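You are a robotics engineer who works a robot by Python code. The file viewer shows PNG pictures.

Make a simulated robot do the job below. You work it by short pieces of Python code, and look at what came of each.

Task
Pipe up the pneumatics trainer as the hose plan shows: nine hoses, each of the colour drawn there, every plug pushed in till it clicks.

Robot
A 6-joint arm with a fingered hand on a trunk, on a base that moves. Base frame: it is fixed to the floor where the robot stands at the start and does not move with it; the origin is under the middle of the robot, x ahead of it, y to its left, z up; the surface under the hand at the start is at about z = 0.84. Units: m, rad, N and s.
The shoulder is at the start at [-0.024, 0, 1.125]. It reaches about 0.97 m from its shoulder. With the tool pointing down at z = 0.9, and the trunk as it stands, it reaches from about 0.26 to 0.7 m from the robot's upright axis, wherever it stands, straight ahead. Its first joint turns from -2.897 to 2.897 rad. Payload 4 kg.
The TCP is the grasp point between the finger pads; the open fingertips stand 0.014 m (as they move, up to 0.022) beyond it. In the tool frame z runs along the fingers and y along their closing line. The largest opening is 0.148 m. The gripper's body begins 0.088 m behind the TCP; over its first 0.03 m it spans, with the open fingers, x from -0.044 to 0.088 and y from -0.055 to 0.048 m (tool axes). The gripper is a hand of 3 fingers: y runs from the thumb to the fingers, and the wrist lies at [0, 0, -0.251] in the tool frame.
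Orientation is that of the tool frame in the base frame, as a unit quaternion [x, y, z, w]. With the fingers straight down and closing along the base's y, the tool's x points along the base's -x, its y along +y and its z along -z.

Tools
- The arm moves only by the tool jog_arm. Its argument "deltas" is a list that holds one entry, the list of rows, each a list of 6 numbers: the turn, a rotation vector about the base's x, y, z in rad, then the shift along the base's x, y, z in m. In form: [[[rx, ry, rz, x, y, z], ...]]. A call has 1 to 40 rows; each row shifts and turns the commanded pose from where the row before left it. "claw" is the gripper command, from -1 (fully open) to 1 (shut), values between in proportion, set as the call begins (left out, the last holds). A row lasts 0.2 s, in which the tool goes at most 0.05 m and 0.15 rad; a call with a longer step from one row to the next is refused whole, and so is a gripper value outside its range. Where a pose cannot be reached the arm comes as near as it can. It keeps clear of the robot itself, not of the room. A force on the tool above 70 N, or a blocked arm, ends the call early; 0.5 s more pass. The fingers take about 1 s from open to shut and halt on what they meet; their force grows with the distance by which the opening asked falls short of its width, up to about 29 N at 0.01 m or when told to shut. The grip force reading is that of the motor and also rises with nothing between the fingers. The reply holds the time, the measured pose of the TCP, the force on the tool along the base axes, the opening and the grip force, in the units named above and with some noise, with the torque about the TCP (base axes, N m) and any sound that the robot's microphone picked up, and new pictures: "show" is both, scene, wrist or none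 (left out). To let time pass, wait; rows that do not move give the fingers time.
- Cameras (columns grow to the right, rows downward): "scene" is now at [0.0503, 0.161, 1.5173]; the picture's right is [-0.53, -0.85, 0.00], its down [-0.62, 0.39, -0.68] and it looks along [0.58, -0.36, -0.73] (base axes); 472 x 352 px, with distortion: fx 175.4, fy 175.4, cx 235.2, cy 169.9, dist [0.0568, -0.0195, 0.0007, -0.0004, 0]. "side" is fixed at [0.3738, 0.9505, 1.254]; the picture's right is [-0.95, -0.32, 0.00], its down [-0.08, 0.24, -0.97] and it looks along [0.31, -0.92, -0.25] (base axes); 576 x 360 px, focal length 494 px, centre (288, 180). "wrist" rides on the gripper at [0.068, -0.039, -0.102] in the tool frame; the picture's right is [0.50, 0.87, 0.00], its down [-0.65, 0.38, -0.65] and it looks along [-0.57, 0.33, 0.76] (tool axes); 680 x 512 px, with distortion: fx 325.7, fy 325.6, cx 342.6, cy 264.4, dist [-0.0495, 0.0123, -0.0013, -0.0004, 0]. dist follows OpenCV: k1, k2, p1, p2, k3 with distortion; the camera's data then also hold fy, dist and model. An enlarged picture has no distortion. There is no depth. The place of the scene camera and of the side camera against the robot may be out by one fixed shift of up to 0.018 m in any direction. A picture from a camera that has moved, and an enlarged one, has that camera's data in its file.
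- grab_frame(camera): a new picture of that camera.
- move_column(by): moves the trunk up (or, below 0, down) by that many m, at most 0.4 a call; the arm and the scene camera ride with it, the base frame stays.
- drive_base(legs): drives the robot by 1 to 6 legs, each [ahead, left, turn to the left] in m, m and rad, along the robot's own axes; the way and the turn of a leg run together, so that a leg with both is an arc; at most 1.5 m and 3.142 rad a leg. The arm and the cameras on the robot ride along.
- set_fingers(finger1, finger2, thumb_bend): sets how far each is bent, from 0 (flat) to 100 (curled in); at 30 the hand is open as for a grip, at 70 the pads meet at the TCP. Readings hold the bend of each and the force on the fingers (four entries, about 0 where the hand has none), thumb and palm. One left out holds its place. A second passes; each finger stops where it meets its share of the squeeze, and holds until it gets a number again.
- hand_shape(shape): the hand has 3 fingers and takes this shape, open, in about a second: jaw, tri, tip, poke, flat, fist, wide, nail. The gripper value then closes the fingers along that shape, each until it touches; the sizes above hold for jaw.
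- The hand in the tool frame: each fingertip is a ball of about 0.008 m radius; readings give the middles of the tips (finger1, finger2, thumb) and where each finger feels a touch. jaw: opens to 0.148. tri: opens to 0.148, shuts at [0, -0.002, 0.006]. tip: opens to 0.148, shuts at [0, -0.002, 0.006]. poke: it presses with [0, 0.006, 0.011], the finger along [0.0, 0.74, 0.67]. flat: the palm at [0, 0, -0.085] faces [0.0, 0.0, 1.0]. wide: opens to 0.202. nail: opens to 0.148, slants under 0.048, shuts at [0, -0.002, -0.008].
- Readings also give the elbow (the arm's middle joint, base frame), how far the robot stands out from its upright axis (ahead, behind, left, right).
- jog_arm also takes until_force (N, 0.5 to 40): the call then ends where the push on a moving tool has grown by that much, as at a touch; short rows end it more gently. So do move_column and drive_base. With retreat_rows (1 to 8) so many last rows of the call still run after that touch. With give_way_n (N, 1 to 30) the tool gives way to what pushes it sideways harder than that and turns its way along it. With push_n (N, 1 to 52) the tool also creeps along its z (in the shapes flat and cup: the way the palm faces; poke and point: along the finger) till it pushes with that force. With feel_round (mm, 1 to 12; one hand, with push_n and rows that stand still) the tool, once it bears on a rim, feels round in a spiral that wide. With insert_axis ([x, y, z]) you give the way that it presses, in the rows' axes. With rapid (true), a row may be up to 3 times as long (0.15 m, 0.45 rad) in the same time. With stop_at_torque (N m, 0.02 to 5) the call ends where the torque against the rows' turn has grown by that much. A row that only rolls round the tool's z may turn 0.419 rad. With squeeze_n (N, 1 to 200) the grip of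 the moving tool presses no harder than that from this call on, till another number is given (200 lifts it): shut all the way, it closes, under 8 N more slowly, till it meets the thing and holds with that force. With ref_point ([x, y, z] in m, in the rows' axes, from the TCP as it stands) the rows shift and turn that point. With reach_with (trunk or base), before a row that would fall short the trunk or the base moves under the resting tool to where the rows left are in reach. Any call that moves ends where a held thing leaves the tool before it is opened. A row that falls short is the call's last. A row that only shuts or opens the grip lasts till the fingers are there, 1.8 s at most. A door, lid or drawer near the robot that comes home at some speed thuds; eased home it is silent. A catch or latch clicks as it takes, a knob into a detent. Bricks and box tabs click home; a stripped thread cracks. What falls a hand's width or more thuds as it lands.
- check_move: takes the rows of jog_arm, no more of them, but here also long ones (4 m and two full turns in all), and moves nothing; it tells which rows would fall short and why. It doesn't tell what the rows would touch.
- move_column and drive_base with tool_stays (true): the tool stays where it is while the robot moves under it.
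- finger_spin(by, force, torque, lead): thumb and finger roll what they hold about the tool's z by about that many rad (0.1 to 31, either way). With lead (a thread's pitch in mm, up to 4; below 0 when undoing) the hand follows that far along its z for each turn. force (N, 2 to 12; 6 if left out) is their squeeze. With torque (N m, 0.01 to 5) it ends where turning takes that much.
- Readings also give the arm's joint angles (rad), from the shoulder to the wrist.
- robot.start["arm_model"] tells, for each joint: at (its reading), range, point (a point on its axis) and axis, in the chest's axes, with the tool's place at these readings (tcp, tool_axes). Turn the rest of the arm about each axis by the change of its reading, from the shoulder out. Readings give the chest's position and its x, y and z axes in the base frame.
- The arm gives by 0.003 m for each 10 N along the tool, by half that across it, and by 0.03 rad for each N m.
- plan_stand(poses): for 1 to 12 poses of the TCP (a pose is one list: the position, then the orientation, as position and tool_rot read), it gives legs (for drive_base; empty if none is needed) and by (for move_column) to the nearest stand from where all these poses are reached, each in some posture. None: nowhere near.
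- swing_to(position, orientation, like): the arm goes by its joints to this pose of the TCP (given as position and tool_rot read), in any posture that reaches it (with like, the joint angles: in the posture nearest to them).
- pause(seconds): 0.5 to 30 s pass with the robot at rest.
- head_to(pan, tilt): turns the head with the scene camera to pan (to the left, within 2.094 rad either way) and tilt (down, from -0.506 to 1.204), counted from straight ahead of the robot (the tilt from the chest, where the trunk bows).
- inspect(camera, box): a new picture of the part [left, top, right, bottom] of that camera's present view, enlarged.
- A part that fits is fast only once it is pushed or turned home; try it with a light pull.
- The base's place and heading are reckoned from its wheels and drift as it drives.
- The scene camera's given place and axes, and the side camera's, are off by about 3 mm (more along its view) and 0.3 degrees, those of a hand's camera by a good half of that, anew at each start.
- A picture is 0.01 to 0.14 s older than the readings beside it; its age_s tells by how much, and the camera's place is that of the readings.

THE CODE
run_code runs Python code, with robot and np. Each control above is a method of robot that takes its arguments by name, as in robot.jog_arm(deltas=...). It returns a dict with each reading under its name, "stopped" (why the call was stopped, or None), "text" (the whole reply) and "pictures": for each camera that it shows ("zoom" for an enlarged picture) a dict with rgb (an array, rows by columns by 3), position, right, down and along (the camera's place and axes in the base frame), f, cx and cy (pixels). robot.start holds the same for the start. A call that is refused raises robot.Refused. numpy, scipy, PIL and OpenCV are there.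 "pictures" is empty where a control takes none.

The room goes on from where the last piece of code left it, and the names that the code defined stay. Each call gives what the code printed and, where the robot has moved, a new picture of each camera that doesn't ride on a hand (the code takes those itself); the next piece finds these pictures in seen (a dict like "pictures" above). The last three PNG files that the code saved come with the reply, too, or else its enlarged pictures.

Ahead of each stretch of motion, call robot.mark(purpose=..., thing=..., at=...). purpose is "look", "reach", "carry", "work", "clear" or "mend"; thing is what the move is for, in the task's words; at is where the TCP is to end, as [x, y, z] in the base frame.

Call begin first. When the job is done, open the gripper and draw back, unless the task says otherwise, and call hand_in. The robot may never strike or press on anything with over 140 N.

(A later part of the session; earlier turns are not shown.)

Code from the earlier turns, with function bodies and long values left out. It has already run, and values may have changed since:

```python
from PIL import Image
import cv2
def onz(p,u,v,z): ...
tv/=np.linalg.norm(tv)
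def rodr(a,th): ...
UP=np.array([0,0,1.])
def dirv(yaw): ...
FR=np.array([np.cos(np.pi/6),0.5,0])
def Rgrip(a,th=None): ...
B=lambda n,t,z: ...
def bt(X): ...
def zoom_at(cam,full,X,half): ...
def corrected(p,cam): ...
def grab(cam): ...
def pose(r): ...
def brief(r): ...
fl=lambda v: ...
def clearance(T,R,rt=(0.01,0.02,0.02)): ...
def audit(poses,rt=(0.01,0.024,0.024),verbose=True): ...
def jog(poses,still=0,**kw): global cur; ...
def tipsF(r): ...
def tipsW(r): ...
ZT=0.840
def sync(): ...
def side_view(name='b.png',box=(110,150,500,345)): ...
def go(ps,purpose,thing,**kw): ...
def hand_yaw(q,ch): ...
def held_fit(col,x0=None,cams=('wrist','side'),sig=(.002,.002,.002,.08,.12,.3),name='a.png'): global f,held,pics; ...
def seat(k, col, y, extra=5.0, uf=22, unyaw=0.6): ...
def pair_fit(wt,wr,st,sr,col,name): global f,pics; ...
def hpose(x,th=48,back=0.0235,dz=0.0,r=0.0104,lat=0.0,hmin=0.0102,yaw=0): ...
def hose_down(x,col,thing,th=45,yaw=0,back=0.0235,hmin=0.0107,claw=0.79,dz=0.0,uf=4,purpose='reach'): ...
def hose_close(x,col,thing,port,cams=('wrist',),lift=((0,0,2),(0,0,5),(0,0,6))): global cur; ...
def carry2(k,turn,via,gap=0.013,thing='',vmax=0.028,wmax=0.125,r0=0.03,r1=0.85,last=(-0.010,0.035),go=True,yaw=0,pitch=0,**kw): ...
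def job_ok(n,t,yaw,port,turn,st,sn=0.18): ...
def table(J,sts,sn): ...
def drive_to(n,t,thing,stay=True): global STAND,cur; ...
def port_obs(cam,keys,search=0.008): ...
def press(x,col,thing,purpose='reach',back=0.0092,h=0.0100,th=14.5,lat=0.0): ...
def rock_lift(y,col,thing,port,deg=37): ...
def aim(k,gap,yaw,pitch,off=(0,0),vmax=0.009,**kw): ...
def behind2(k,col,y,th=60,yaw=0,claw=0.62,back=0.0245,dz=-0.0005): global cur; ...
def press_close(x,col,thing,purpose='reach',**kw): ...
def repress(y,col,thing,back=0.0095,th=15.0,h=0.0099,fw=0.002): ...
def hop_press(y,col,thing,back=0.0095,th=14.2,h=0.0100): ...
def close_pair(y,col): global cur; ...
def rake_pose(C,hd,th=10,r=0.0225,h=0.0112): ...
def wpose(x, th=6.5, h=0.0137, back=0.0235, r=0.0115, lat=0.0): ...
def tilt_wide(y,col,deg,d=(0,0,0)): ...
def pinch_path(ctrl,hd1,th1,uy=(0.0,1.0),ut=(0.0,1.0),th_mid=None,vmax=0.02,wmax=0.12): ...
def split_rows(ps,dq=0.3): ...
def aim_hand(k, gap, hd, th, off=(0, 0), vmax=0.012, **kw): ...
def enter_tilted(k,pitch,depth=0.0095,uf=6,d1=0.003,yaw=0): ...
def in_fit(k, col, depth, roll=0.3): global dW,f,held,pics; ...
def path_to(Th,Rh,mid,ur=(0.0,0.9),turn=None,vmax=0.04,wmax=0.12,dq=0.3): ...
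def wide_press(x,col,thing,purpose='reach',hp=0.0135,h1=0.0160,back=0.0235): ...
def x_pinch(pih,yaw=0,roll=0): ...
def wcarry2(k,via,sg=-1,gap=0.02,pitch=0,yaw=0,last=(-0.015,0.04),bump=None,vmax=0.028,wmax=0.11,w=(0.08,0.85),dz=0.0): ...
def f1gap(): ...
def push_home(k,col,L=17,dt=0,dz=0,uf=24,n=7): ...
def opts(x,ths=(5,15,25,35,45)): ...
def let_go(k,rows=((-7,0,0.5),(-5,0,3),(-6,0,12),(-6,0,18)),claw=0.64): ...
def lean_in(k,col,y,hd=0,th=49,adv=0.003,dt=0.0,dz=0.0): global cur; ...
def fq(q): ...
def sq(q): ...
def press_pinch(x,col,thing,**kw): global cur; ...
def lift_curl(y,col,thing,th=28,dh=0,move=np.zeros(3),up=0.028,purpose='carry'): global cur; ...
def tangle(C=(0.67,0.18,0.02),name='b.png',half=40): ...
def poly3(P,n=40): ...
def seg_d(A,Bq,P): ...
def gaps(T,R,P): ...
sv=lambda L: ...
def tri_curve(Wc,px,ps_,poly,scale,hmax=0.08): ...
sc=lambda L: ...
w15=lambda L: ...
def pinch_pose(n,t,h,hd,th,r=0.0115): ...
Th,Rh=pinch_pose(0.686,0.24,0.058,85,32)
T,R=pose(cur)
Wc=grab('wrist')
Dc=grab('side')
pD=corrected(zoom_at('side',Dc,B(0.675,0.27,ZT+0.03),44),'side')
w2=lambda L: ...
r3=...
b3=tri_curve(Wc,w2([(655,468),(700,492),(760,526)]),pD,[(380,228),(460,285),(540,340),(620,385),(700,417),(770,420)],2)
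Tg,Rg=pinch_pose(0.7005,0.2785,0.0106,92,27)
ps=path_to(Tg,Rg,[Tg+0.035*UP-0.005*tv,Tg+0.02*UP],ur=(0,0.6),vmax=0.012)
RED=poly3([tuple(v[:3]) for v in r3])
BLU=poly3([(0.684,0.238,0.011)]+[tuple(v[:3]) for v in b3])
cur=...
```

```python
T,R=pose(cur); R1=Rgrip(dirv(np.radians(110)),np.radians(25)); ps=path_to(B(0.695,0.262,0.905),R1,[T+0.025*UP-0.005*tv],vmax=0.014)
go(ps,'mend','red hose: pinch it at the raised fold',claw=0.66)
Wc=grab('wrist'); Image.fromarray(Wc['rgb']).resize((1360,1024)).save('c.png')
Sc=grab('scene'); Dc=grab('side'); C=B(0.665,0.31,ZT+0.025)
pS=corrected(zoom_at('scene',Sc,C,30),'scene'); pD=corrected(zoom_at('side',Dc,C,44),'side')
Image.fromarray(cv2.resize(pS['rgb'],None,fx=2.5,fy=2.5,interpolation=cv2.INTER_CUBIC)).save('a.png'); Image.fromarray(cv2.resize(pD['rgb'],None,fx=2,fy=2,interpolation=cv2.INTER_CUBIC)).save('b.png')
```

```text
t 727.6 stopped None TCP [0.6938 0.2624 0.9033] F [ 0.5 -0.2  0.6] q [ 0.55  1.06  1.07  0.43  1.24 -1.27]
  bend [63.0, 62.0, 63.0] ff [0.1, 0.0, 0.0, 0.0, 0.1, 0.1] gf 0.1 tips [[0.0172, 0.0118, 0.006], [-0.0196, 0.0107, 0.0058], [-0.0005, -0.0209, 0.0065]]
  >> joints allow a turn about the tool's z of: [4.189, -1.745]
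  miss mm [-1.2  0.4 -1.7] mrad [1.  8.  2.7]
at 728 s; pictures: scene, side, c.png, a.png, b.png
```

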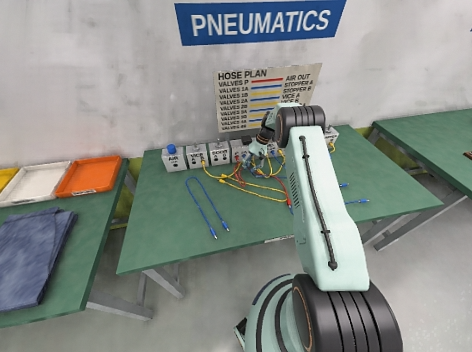

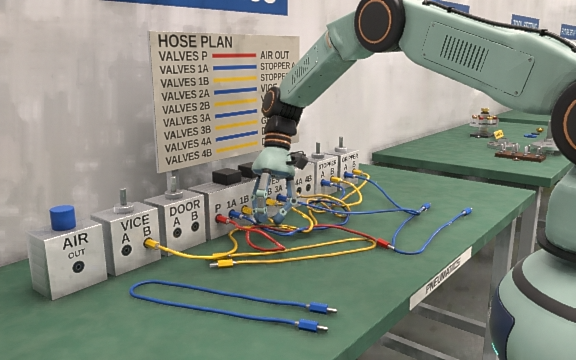

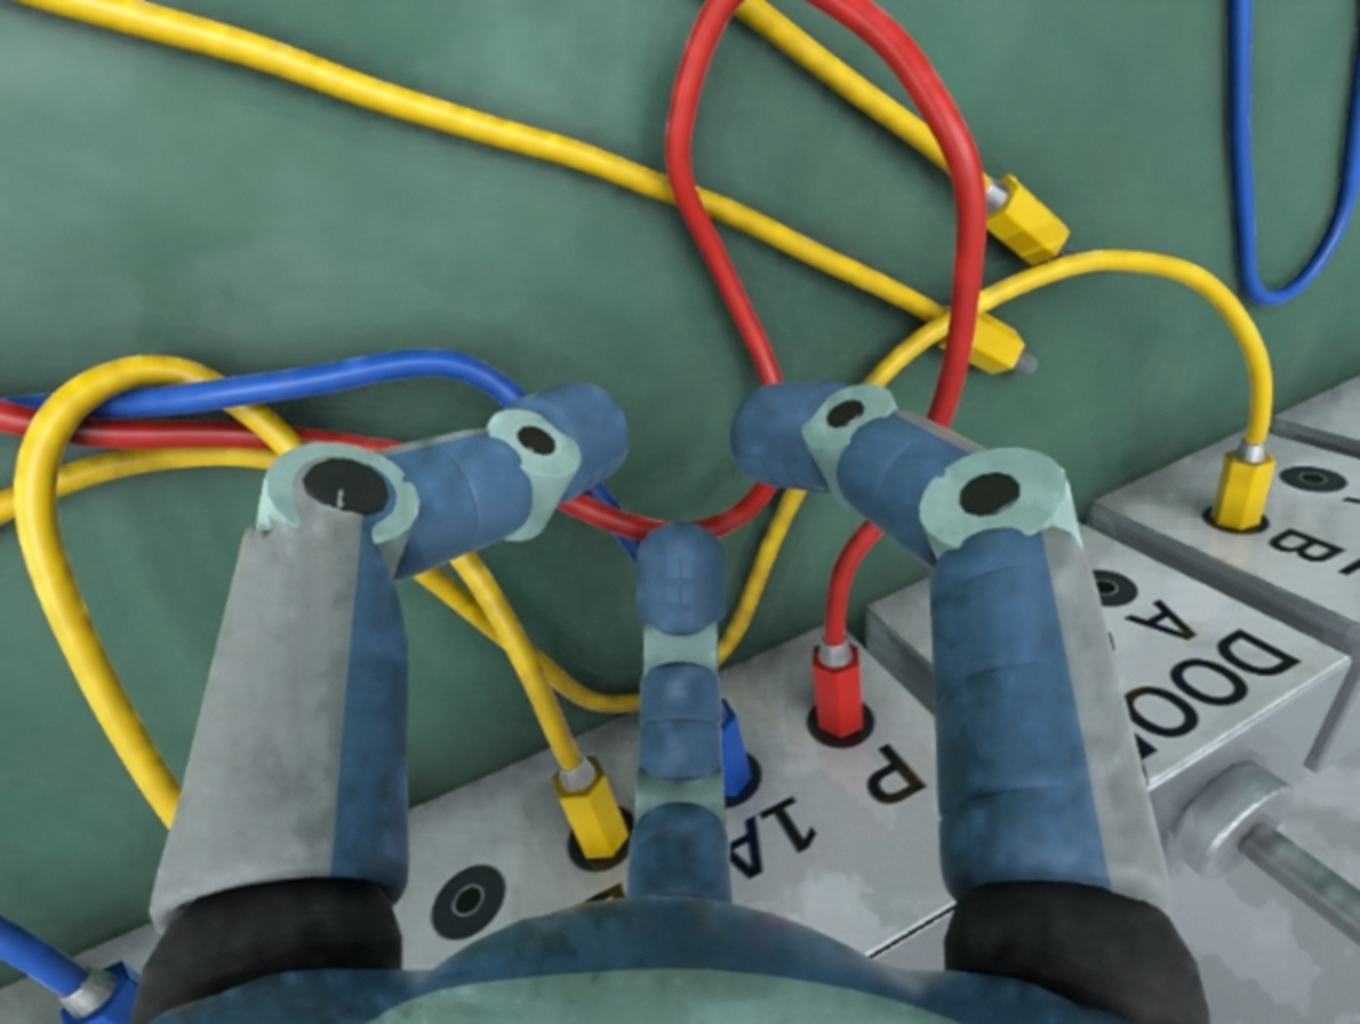

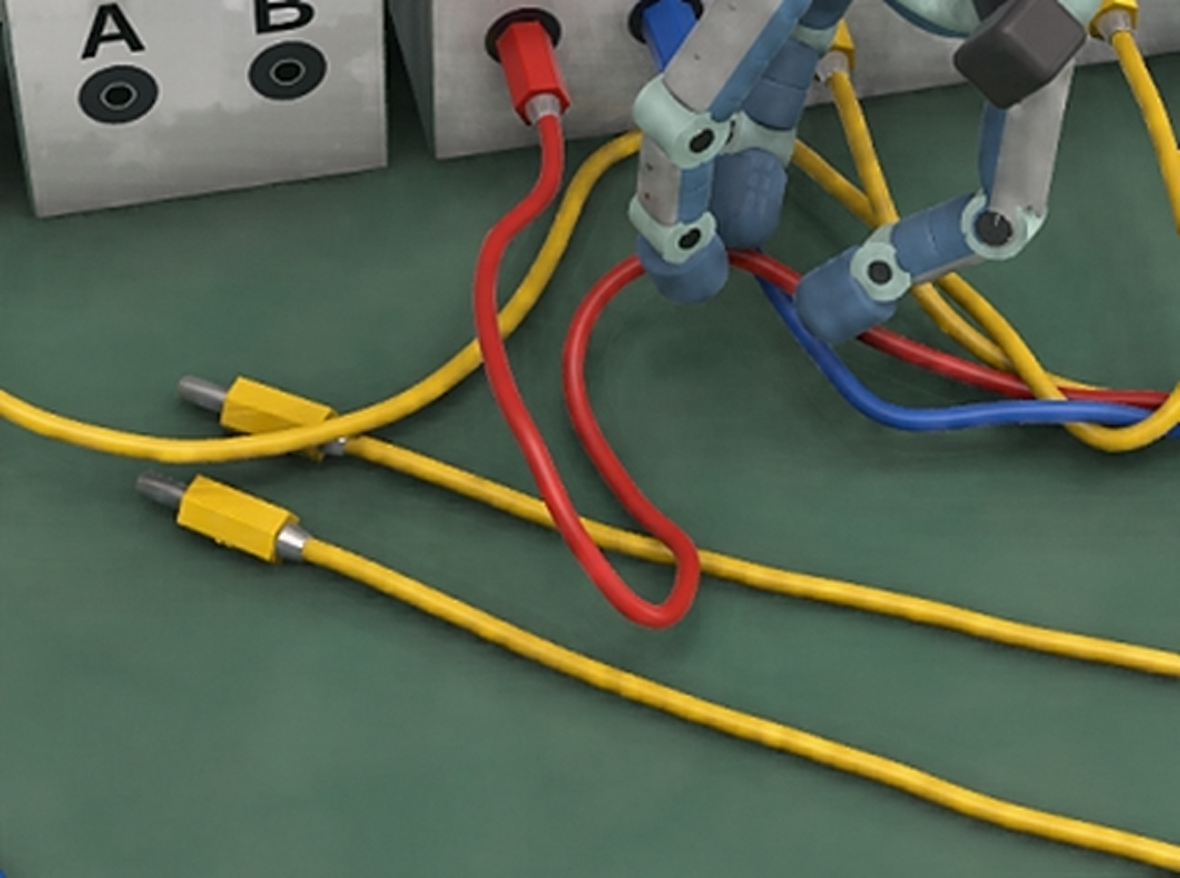

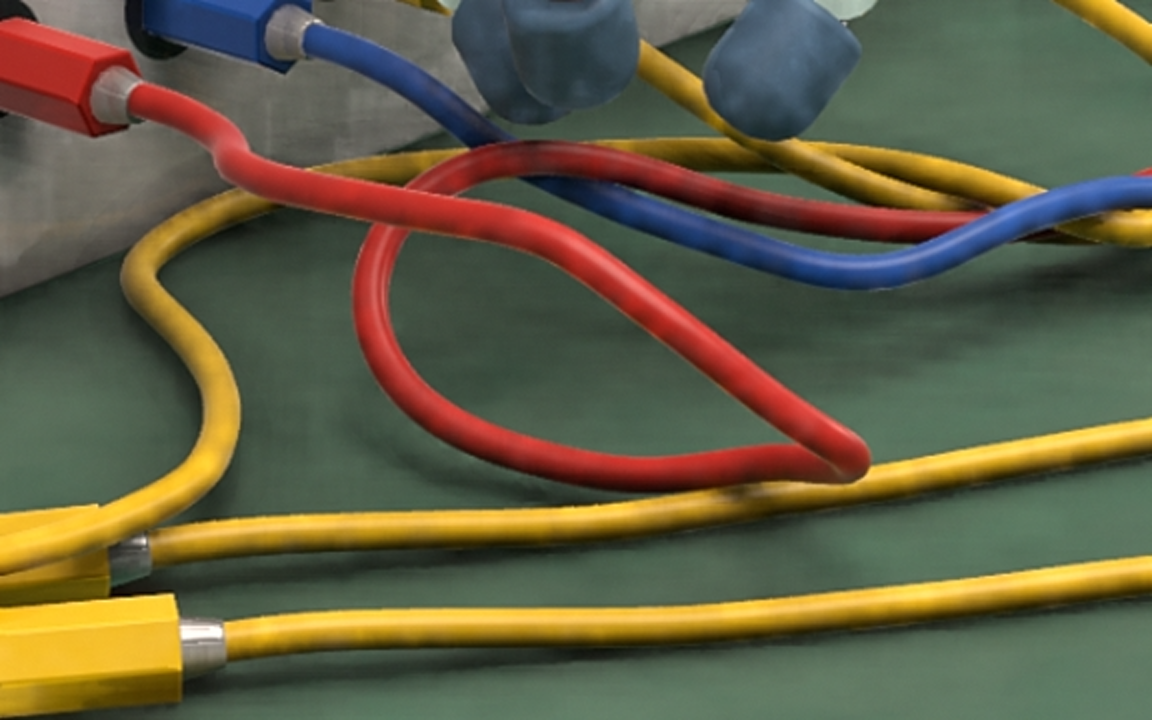

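```python
pl=[(950,228),(850,222),(750,200),(650,172),(560,158),(490,162),(430,190),(385,240),(370,300),(385,365),(430,420),(520,458),(640,475),(760,465)]
r3=tri_curve(Wc,w2([(330,438),(570,505),(620,524),(715,527),(752,503),(767,370),(735,300),(700,228),(678,150)]),pD,pl,2); print(r3)
r4=tri_curve(pS,sc([(1000,382),(880,337),(780,275),(740,260),(630,268),(595,295),(574,350),(578,410),(605,465),(650,520)]),pD,pl,2); print(r4)
b3=tri_curve(Wc,w2([(430,363),(505,390),(605,497),(632,545)]),pD,[(320,40),(400,78),(480,135),(560,185),(650,218),(760,255),(850,273),(920,258),(1000,222)],2); print(b3)
p3=tri_curve(Wc,w2([(838,620),(845,565),(872,530),(945,410),(965,300),(970,200),(930,90)]),pD,[(140,98),(200,118),(230,155),(270,182),(370,200),(480,220),(560,245),(660,320),(760,395),(850,450)],2); print(p3)
```

```text
[[ 0.6737  0.198   0.014  11.74  ]
 [ 0.7031  0.2436  0.03    0.5762]
 [ 0.7111  0.2535  0.0335  0.8781]
 [ 0.7213  0.2772  0.035   0.3317]
 [ 0.7183  0.2885  0.0355  0.1029]
 [ 0.6784  0.2907  0.0515  0.3786]
 [ 0.6739  0.306   0.0055  0.7466]
 [ 0.6478  0.2824  0.049   0.3291]
 [ 0.6341  0.2809  0.049   0.2892]]
[[0.677  0.1983 0.013  4.0608]
 [0.691  0.2289 0.023  0.6365]
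 [0.7098 0.2523 0.033  0.0882]
 [0.7152 0.2622 0.0355 0.4932]
 [0.7264 0.29   0.027  1.932 ]
 [0.7073 0.3044 0.039  0.1604]
 [0.6678 0.3194 0.0625 0.6034]
 [0.6941 0.3116 0.009  0.6509]
 [0.624  0.3216 0.068  0.6287]
 [0.6068 0.3144 0.0655 0.5964]]
[[0.6633 0.2253 0.0195 0.3545]
 [0.6744 0.2388 0.019  0.5319]
 [0.7061 0.2529 0.0265 0.415 ]
 [0.7206 0.2556 0.0295 0.383 ]]
[[0.7599 0.3045 0.046  0.4754]
 [0.743  0.3093 0.0445 0.6816]
 [0.7333 0.3171 0.047  0.5322]
 [0.7017 0.3351 0.0545 0.626 ]
 [0.6752 0.3377 0.058  0.8264]
 [0.6546 0.3374 0.0595 0.2944]
 [0.6339 0.3333 0.053  0.9268]]
at 728 s; pictures: none, as the robot has not moved
```

```python
RED=poly3([(0.691,0.2289,0.023),(0.7031,0.2436,0.03),(0.7111,0.2535,0.0335),(0.7168,0.264,0.0352),(0.7213,0.2772,0.035),(0.7195,0.289,0.033),(0.713,0.303,0.026),(0.697,0.311,0.012)],80)
OTH=np.r_[poly3([tuple(v[:3]) for v in b3]+[(0.745,0.26,0.04),(0.772,0.261,0.045)],60),poly3([(0.772,0.303,0.045)]+[tuple(v[:3]) for v in p3],80)]
print(tipsF(cur).round(1).tolist()); res=[]
for hd in (85,95,105,115,125):
  for th in (15,25,35):
    for roll in (-10,0,10):
      for t_ in (0.276,0.281,0.286):
        a=dirv(np.radians(hd)); R=rodr(a,-np.radians(roll))@Rgrip(a,np.radians(th)); T=B(0.7208,t_,ZT+0.0345-0.0025)-R@(-0.00575*FR+[0,0,0.006])
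        g1=min(gaps(T+z*UP,R,RED).min() for z in (0,0.008,0.016)); g2=min(gaps(T+z*UP,R,OTH).min() for z in (0,0.01,0.02)); res.append((min(g1,g2),g1,g2,hd,th,roll,t_,clearance(T,R,(0.02,0.02,0.02))[0]))
for r_ in sorted(res,reverse=True)[:10]: print(np.round(r_,3))
```

```text
[[20.8, -1.6, 6.0], [-11.6, -19.1, 5.8], [-10.9, 17.8, 6.5]]
[ -0.375   2.193  -0.375 105.     25.     10.      0.286   0.023]
[ -1.138   0.413  -1.138 105.     15.     10.      0.281   0.025]
[ -1.635  -1.635  -0.769 115.     25.      0.      0.286   0.013]
[ -1.645  -1.645  -0.407 115.     35.    -10.      0.286  -0.006]
[ -1.832  -0.972  -1.832 115.     15.     10.      0.286   0.022]
[ -2.438  -0.976  -2.438 115.     25.    -10.      0.286   0.006]
[ -2.885  -2.885  -2.574 115.     15.    -10.      0.281   0.011]
[ -2.999  -2.999  -2.013 115.     15.      0.      0.281   0.016]
[ -3.114  -3.114  -2.276 115.     25.    -10.      0.281   0.006]
[ -3.472   1.232  -3.472 105.     15.      0.      0.281   0.018]
at 728 s; pictures: none, as the robot has not moved
```

```python
a=dirv(np.radians(106)); Rg=rodr(a,-np.radians(8))@Rgrip(a,np.radians(25)); Tg=B(0.7205,0.284,ZT+0.0342-0.002)-Rg@(-0.00575*FR+[0,0,0.006])
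ps=path_to(Tg,Rg,[Tg+0.026*UP-0.004*tv,Tg+0.018*UP],ur=(0,0.6),vmax=0.010); audit(ps,(0.017,0.017,0.017))
if go(ps,'mend','red hose: pinch it at the arch',claw=0.73):
    Image.fromarray(grab('wrist')['rgb']).resize((1020,768)).save('c.png'); print(((tipsW(cur)[:,2]-ZT)*1e3).round(1),tipsF(cur).round(1).tolist())
    cur=robot.set_fingers(finger1=64,finger2=71,thumb_bend=71); brief(cur); print(tipsF(cur).round(1).tolist())
    Image.fromarray(grab('wrist')['rgb']).resize((1020,768)).save('a.png'); tangle(C=(0.71,0.28,0.03),name='b.png',half=36)
```

```text
audit {'n': 7.0, 'err': 0.0, 'lim': 0.775, 'j5': 1.031, 'dq': 0.087, 'box': 0.022, 'table': 0.018} q_end [ 0.53  1.05  1.16  0.58  1.03 -1.35]
t 729.6 stopped None TCP [0.7181 0.2854 0.8799] F [-0.6 -0.3 -0.3] q [ 0.53  1.05  1.17  0.58  1.03 -1.36]
  bend [64.0, 65.0, 65.0] ff [0.0, 0.0, 0.0, 0.0, 0.0, 0.0] gf 0.1 tips [[0.016, 0.0095, 0.0064], [-0.0154, 0.0082, 0.0056], [-0.0002, -0.0181, 0.005]]
  >> joints allow a turn about the tool's z of: [4.363, -1.571]
  miss mm [-0.6 -0.9 -0.1] mrad [ 1.9 -2.3  3.2]
[42.1 33.2 29.4] [[18.6, -0.2, 6.4], [-9.2, -14.8, 5.6], [-9.2, 15.6, 5.0]]
t 730.8 stopped None TCP [0.7181 0.2852 0.8797] F [ 0.4 -0.9  0.3] q [ 0.53  1.05  1.17  0.58  1.03 -1.36]
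  bend [64.0, 67.0, 70.0] ff [0.0, 0.0, 0.0, 0.0, 0.0, 0.1] gf 0.0 tips [[0.0166, 0.0098, 0.0059], [-0.0101, 0.0073, 0.0069], [-0.0005, -0.0099, 0.0072]]
  >> mean force: [-0.03, -0.33, 0.01]
[[19.3, -0.2, 5.9], [-5.1, -11.4, 6.9], [-5.4, 8.3, 7.2]]
at 731 s; pictures: scene, side, c.png, a.png, b.png
```

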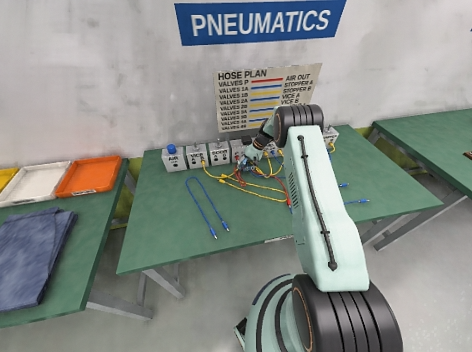

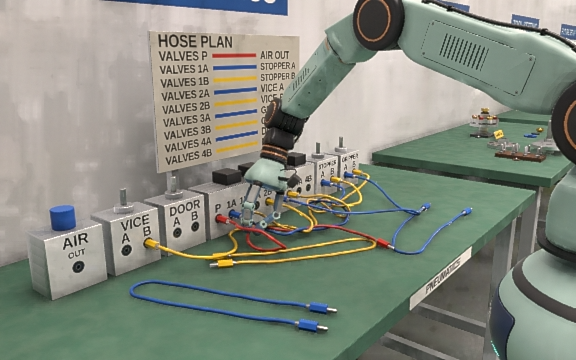

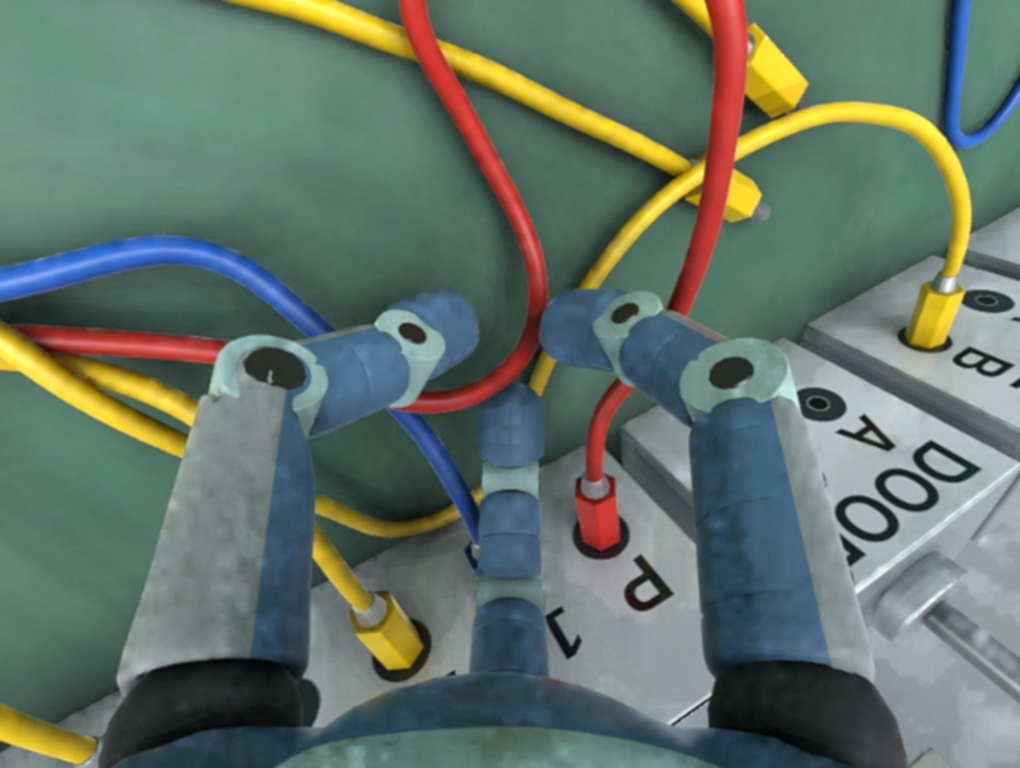

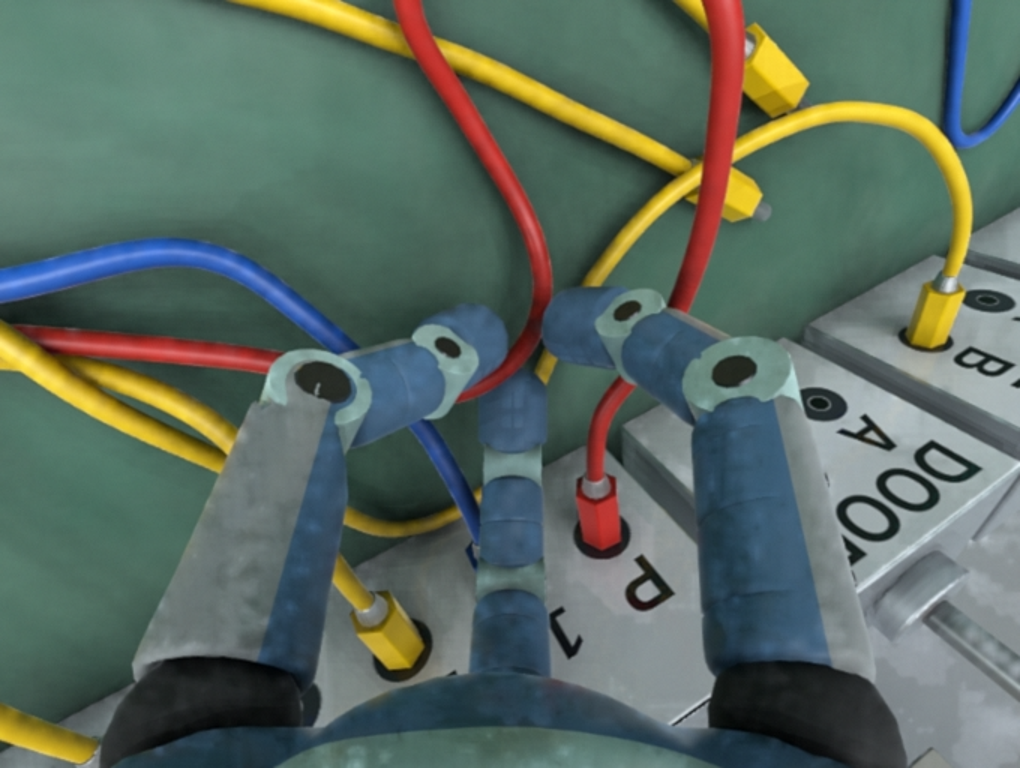

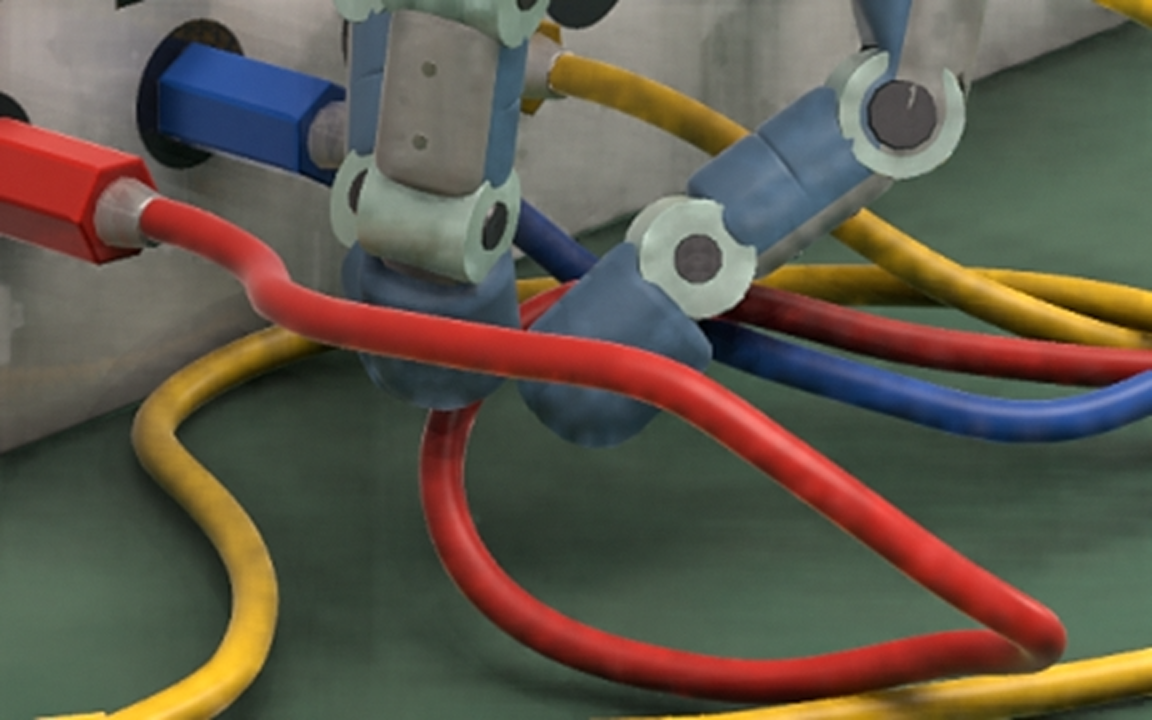

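```python
ps=split_rows(pinch_path([B(0.70,0.275,0.91),B(0.56,0.26,0.915),B(0.55,0.33,0.91),B(0.585,0.41,0.905)],108,25,vmax=0.02,wmax=0.1),0.25); audit(ps,(0.02,0.012,0.012))
go(ps,'mend','red hose: last stroke out from under the yellow hose'); print(tipsF(cur).round(1).tolist())
Image.fromarray(grab('wrist')['rgb']).resize((1020,768)).save('a.png'); side_view('b.png')
```

```text
audit {'n': 15.0, 'err': 0.0, 'lim': 0.796, 'j5': 0.847, 'dq': 0.095, 'box': 0.028, 'table': 0.027} q_end [ 0.32  0.74  1.71  0.61  0.85 -1.26]
t 734.4 stopped None TCP [0.5833 0.4127 0.9149] F [-1.1 -1.5 -0.9] q [ 0.31  0.74  1.72  0.61  0.84 -1.25]
  bend [64.0, 67.0, 70.0] ff [0.0, 0.0, 0.0, 0.0, 0.0, 0.1] gf 0.1 tips [[0.0166, 0.0098, 0.0059], [-0.0101, 0.0073, 0.0069], [-0.0005, -0.0099, 0.0072]]
  >> joints allow a turn about the tool's z of: [4.189, -1.745]
  miss mm [0.2 1.5 1.3] mrad [ 0.9 -2.3 -4.9]
[[19.3, -0.2, 5.9], [-5.1, -11.4, 6.9], [-5.4, 8.3, 7.2]]
at 734 s; pictures: scene, side, a.png, b.png
```

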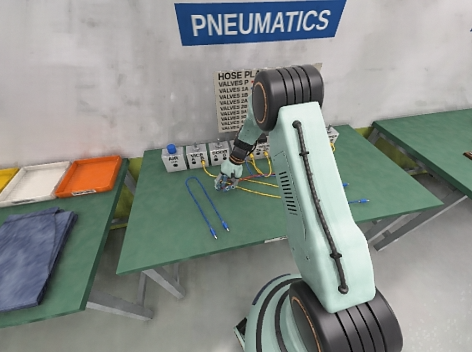

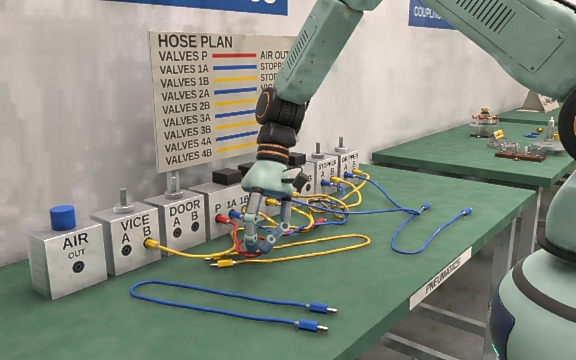

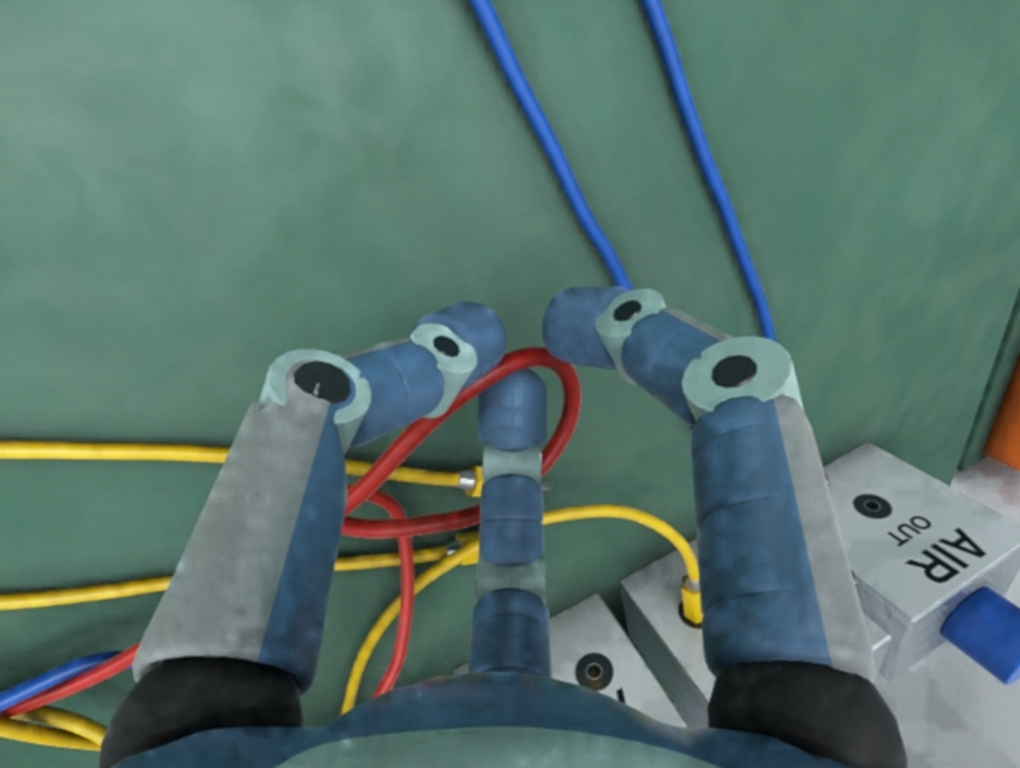

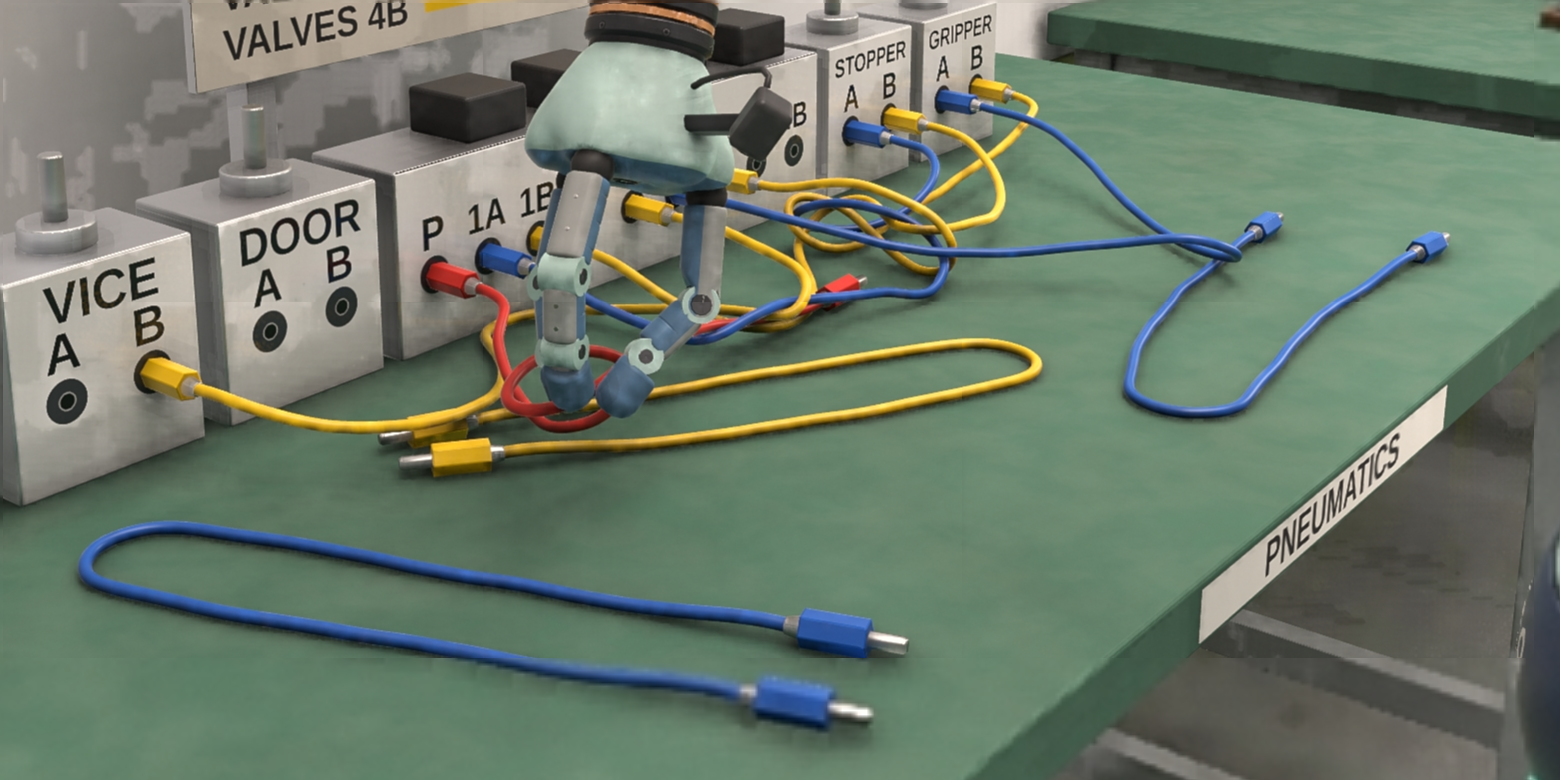

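```python
ps=split_rows(pinch_path([B(0.60,0.47,0.905),B(0.615,0.535,0.905)],92,25,vmax=0.012,wmax=0.1),0.25); audit(ps,(0.02,0.012,0.012))
go(ps,'mend','red hose: last stroke out from under the yellow hose',until_force=7); print(tipsF(cur).round(1).tolist())
Image.fromarray(grab('wrist')['rgb']).resize((1020,768)).save('a.png'); side_view('b.png')
```

```text
audit {'n': 13.0, 'err': 0.0, 'lim': 0.861, 'j5': 0.696, 'dq': 0.037, 'box': 0.132, 'table': 0.055} q_end [ 0.1   0.77  1.63  0.71  0.7  -0.86]
t 739.9 stopped None TCP [0.612  0.5377 0.914 ] F [-0.4 -1.1 -0.8] q [ 0.09  0.77  1.63  0.71  0.7  -0.87]
  bend [64.0, 67.0, 70.0] ff [0.0, 0.0, 0.0, 0.1, 0.0, 0.1] gf 0.1 tips [[0.0166, 0.0098, 0.0059], [-0.0101, 0.0073, 0.0069], [-0.0005, -0.0099, 0.0072]]
  >> joints allow a turn about the tool's z of: [3.84, -2.094]
  miss mm [-1.4  1.   0.4] mrad [ 1.5 -0.   7.4]
[[19.3, -0.2, 5.9], [-5.1, -11.4, 6.9], [-5.4, 8.3, 7.2]]
at 740 s; pictures: scene, side, a.png, b.png
```

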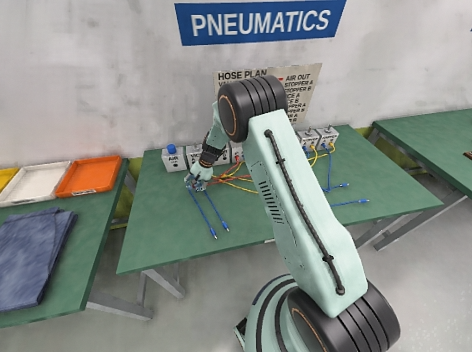

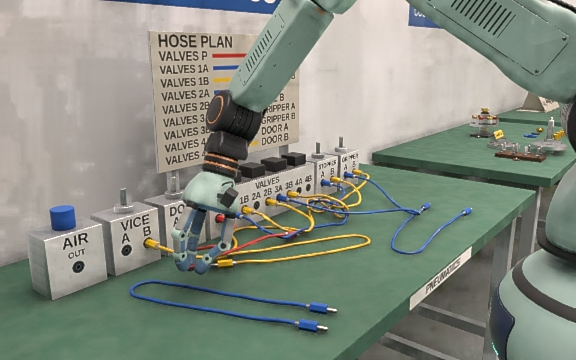

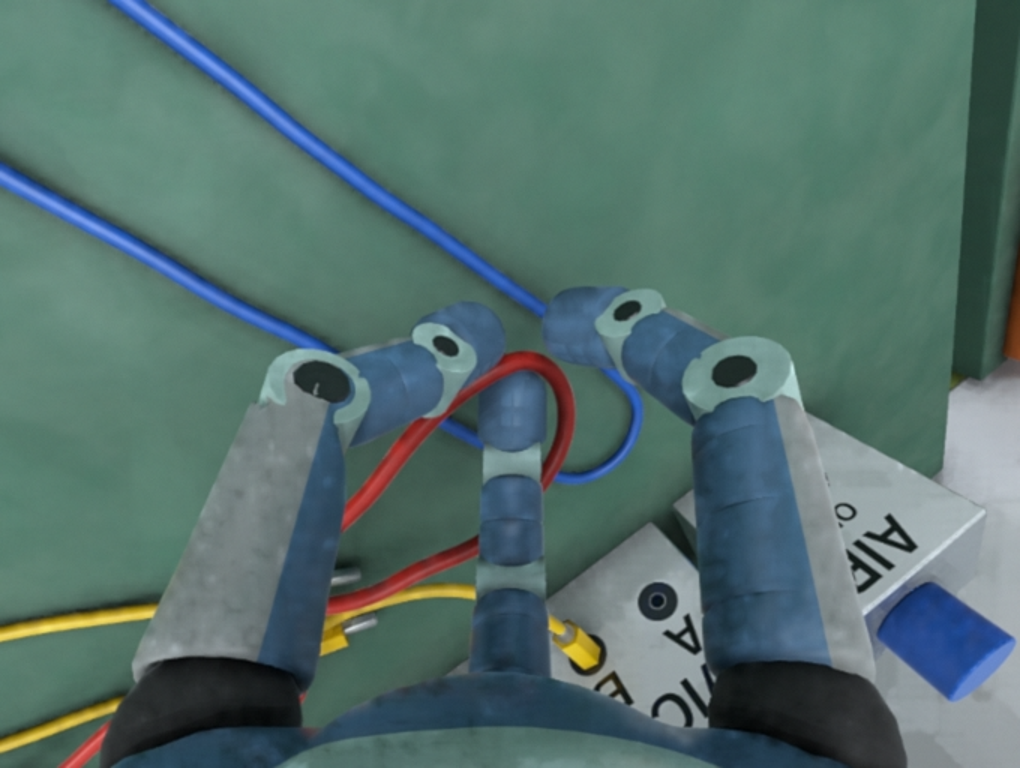

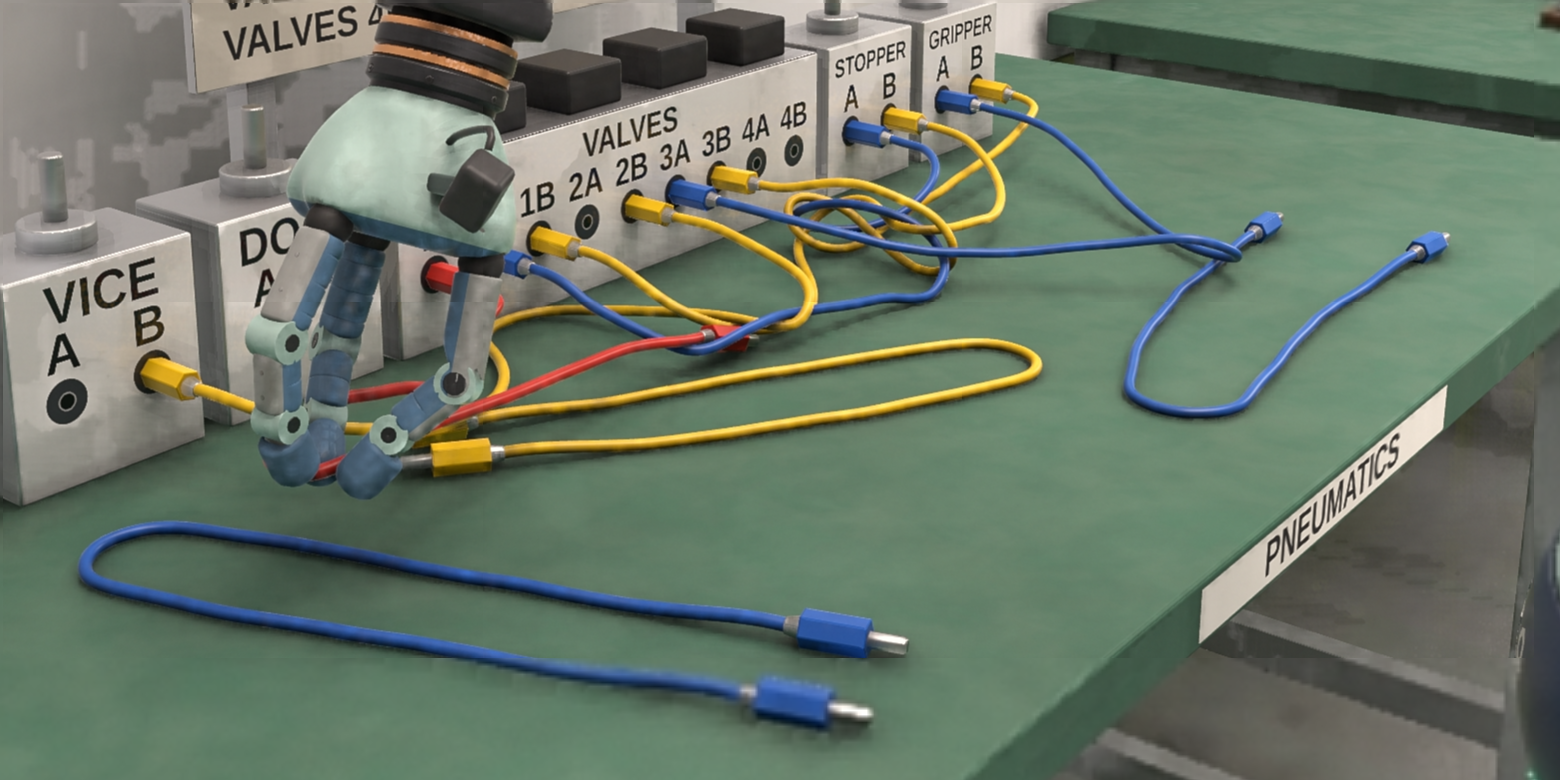

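```python
ps=split_rows(pinch_path([B(0.62,0.53,1.0),B(0.65,0.48,1.085),B(0.665,0.485,1.075)],-35,14,uy=(0.3,1.0),ut=(0,0.5),vmax=0.02,wmax=0.11),0.25); audit(ps,(0.02,0.012,0.012))
go(ps,'mend','red hose: lay its free end on the clear left side'); print(tipsF(cur).round(1).tolist())
Image.fromarray(grab('side')['rgb']).resize((1440,900)).save('b.png')
```

```text
audit {'n': 26.0, 'err': 0.0, 'lim': 0.81, 'j5': 0.712, 'dq': 0.145, 'box': 0.132, 'table': 0.065} q_end [-0.05  0.57  1.4  -0.25  0.99  2.19]
t 745.6 stopped None TCP [0.6694 0.4844 1.0815] F [ 0.2 -0.  -0.9] q [-0.05  0.57  1.39 -0.25  1.    2.19]
  bend [64.0, 68.0, 70.0] ff [0.0, 0.0, 0.0, 0.0, 0.0, 0.0] gf 0.1 tips [[0.0166, 0.0098, 0.0059], [-0.0088, 0.0066, 0.0067], [-0.0005, -0.0099, 0.0072]]
  >> joints allow a turn about the tool's z of: [0.698, -5.061]
  miss mm [ 0.7  0.1 -1.6] mrad [ 1.5  6.4 -4.1]
[[19.3, -0.2, 5.9], [-4.3, -10.1, 6.7], [-5.4, 8.3, 7.2]]
at 746 s; pictures: scene, side, b.png
```

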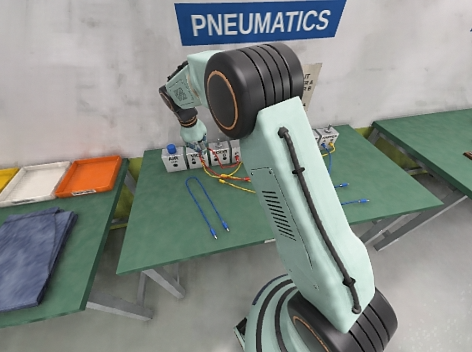

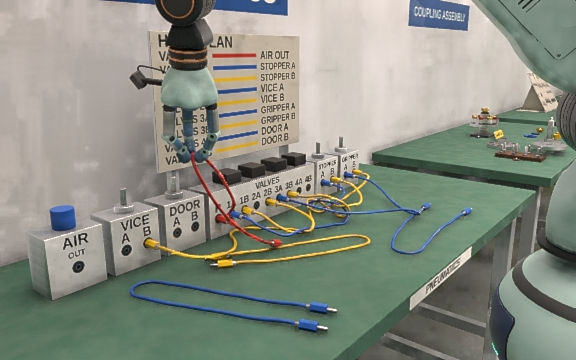

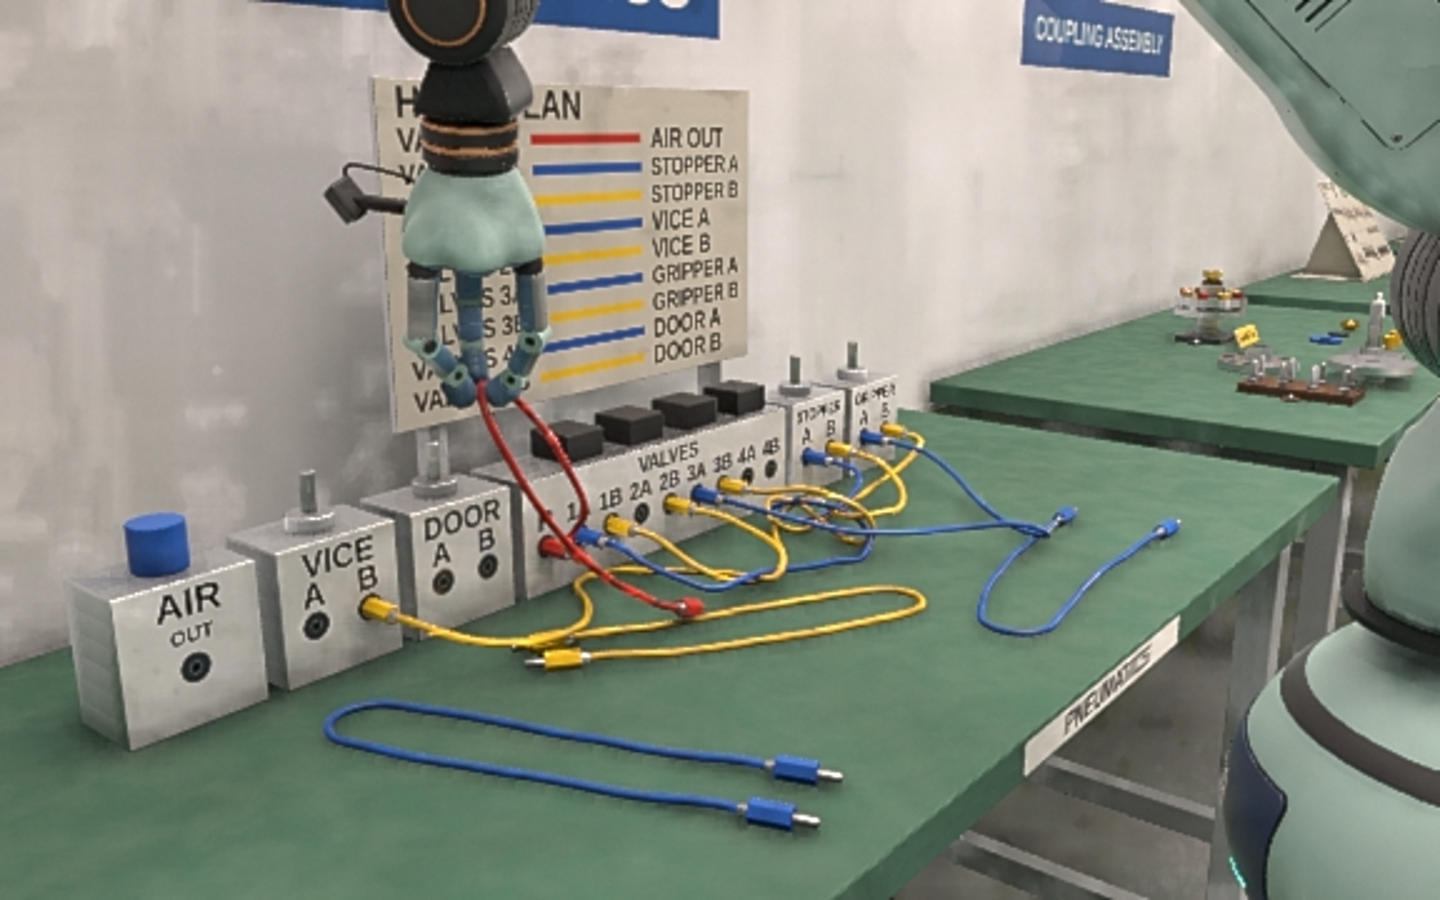

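```python
Image.fromarray(grab('wrist')['rgb']).resize((1020,768)).save('a.png'); Dc=grab('side'); T,R=pose(cur)
a=zoom_at('side',Dc,T-0.03*UP,40)['rgb']; Image.fromarray(cv2.resize(a,(1152,720),interpolation=cv2.INTER_CUBIC)).save('b.png')
```

```text
at 746 s; pictures: a.png, b.png
```

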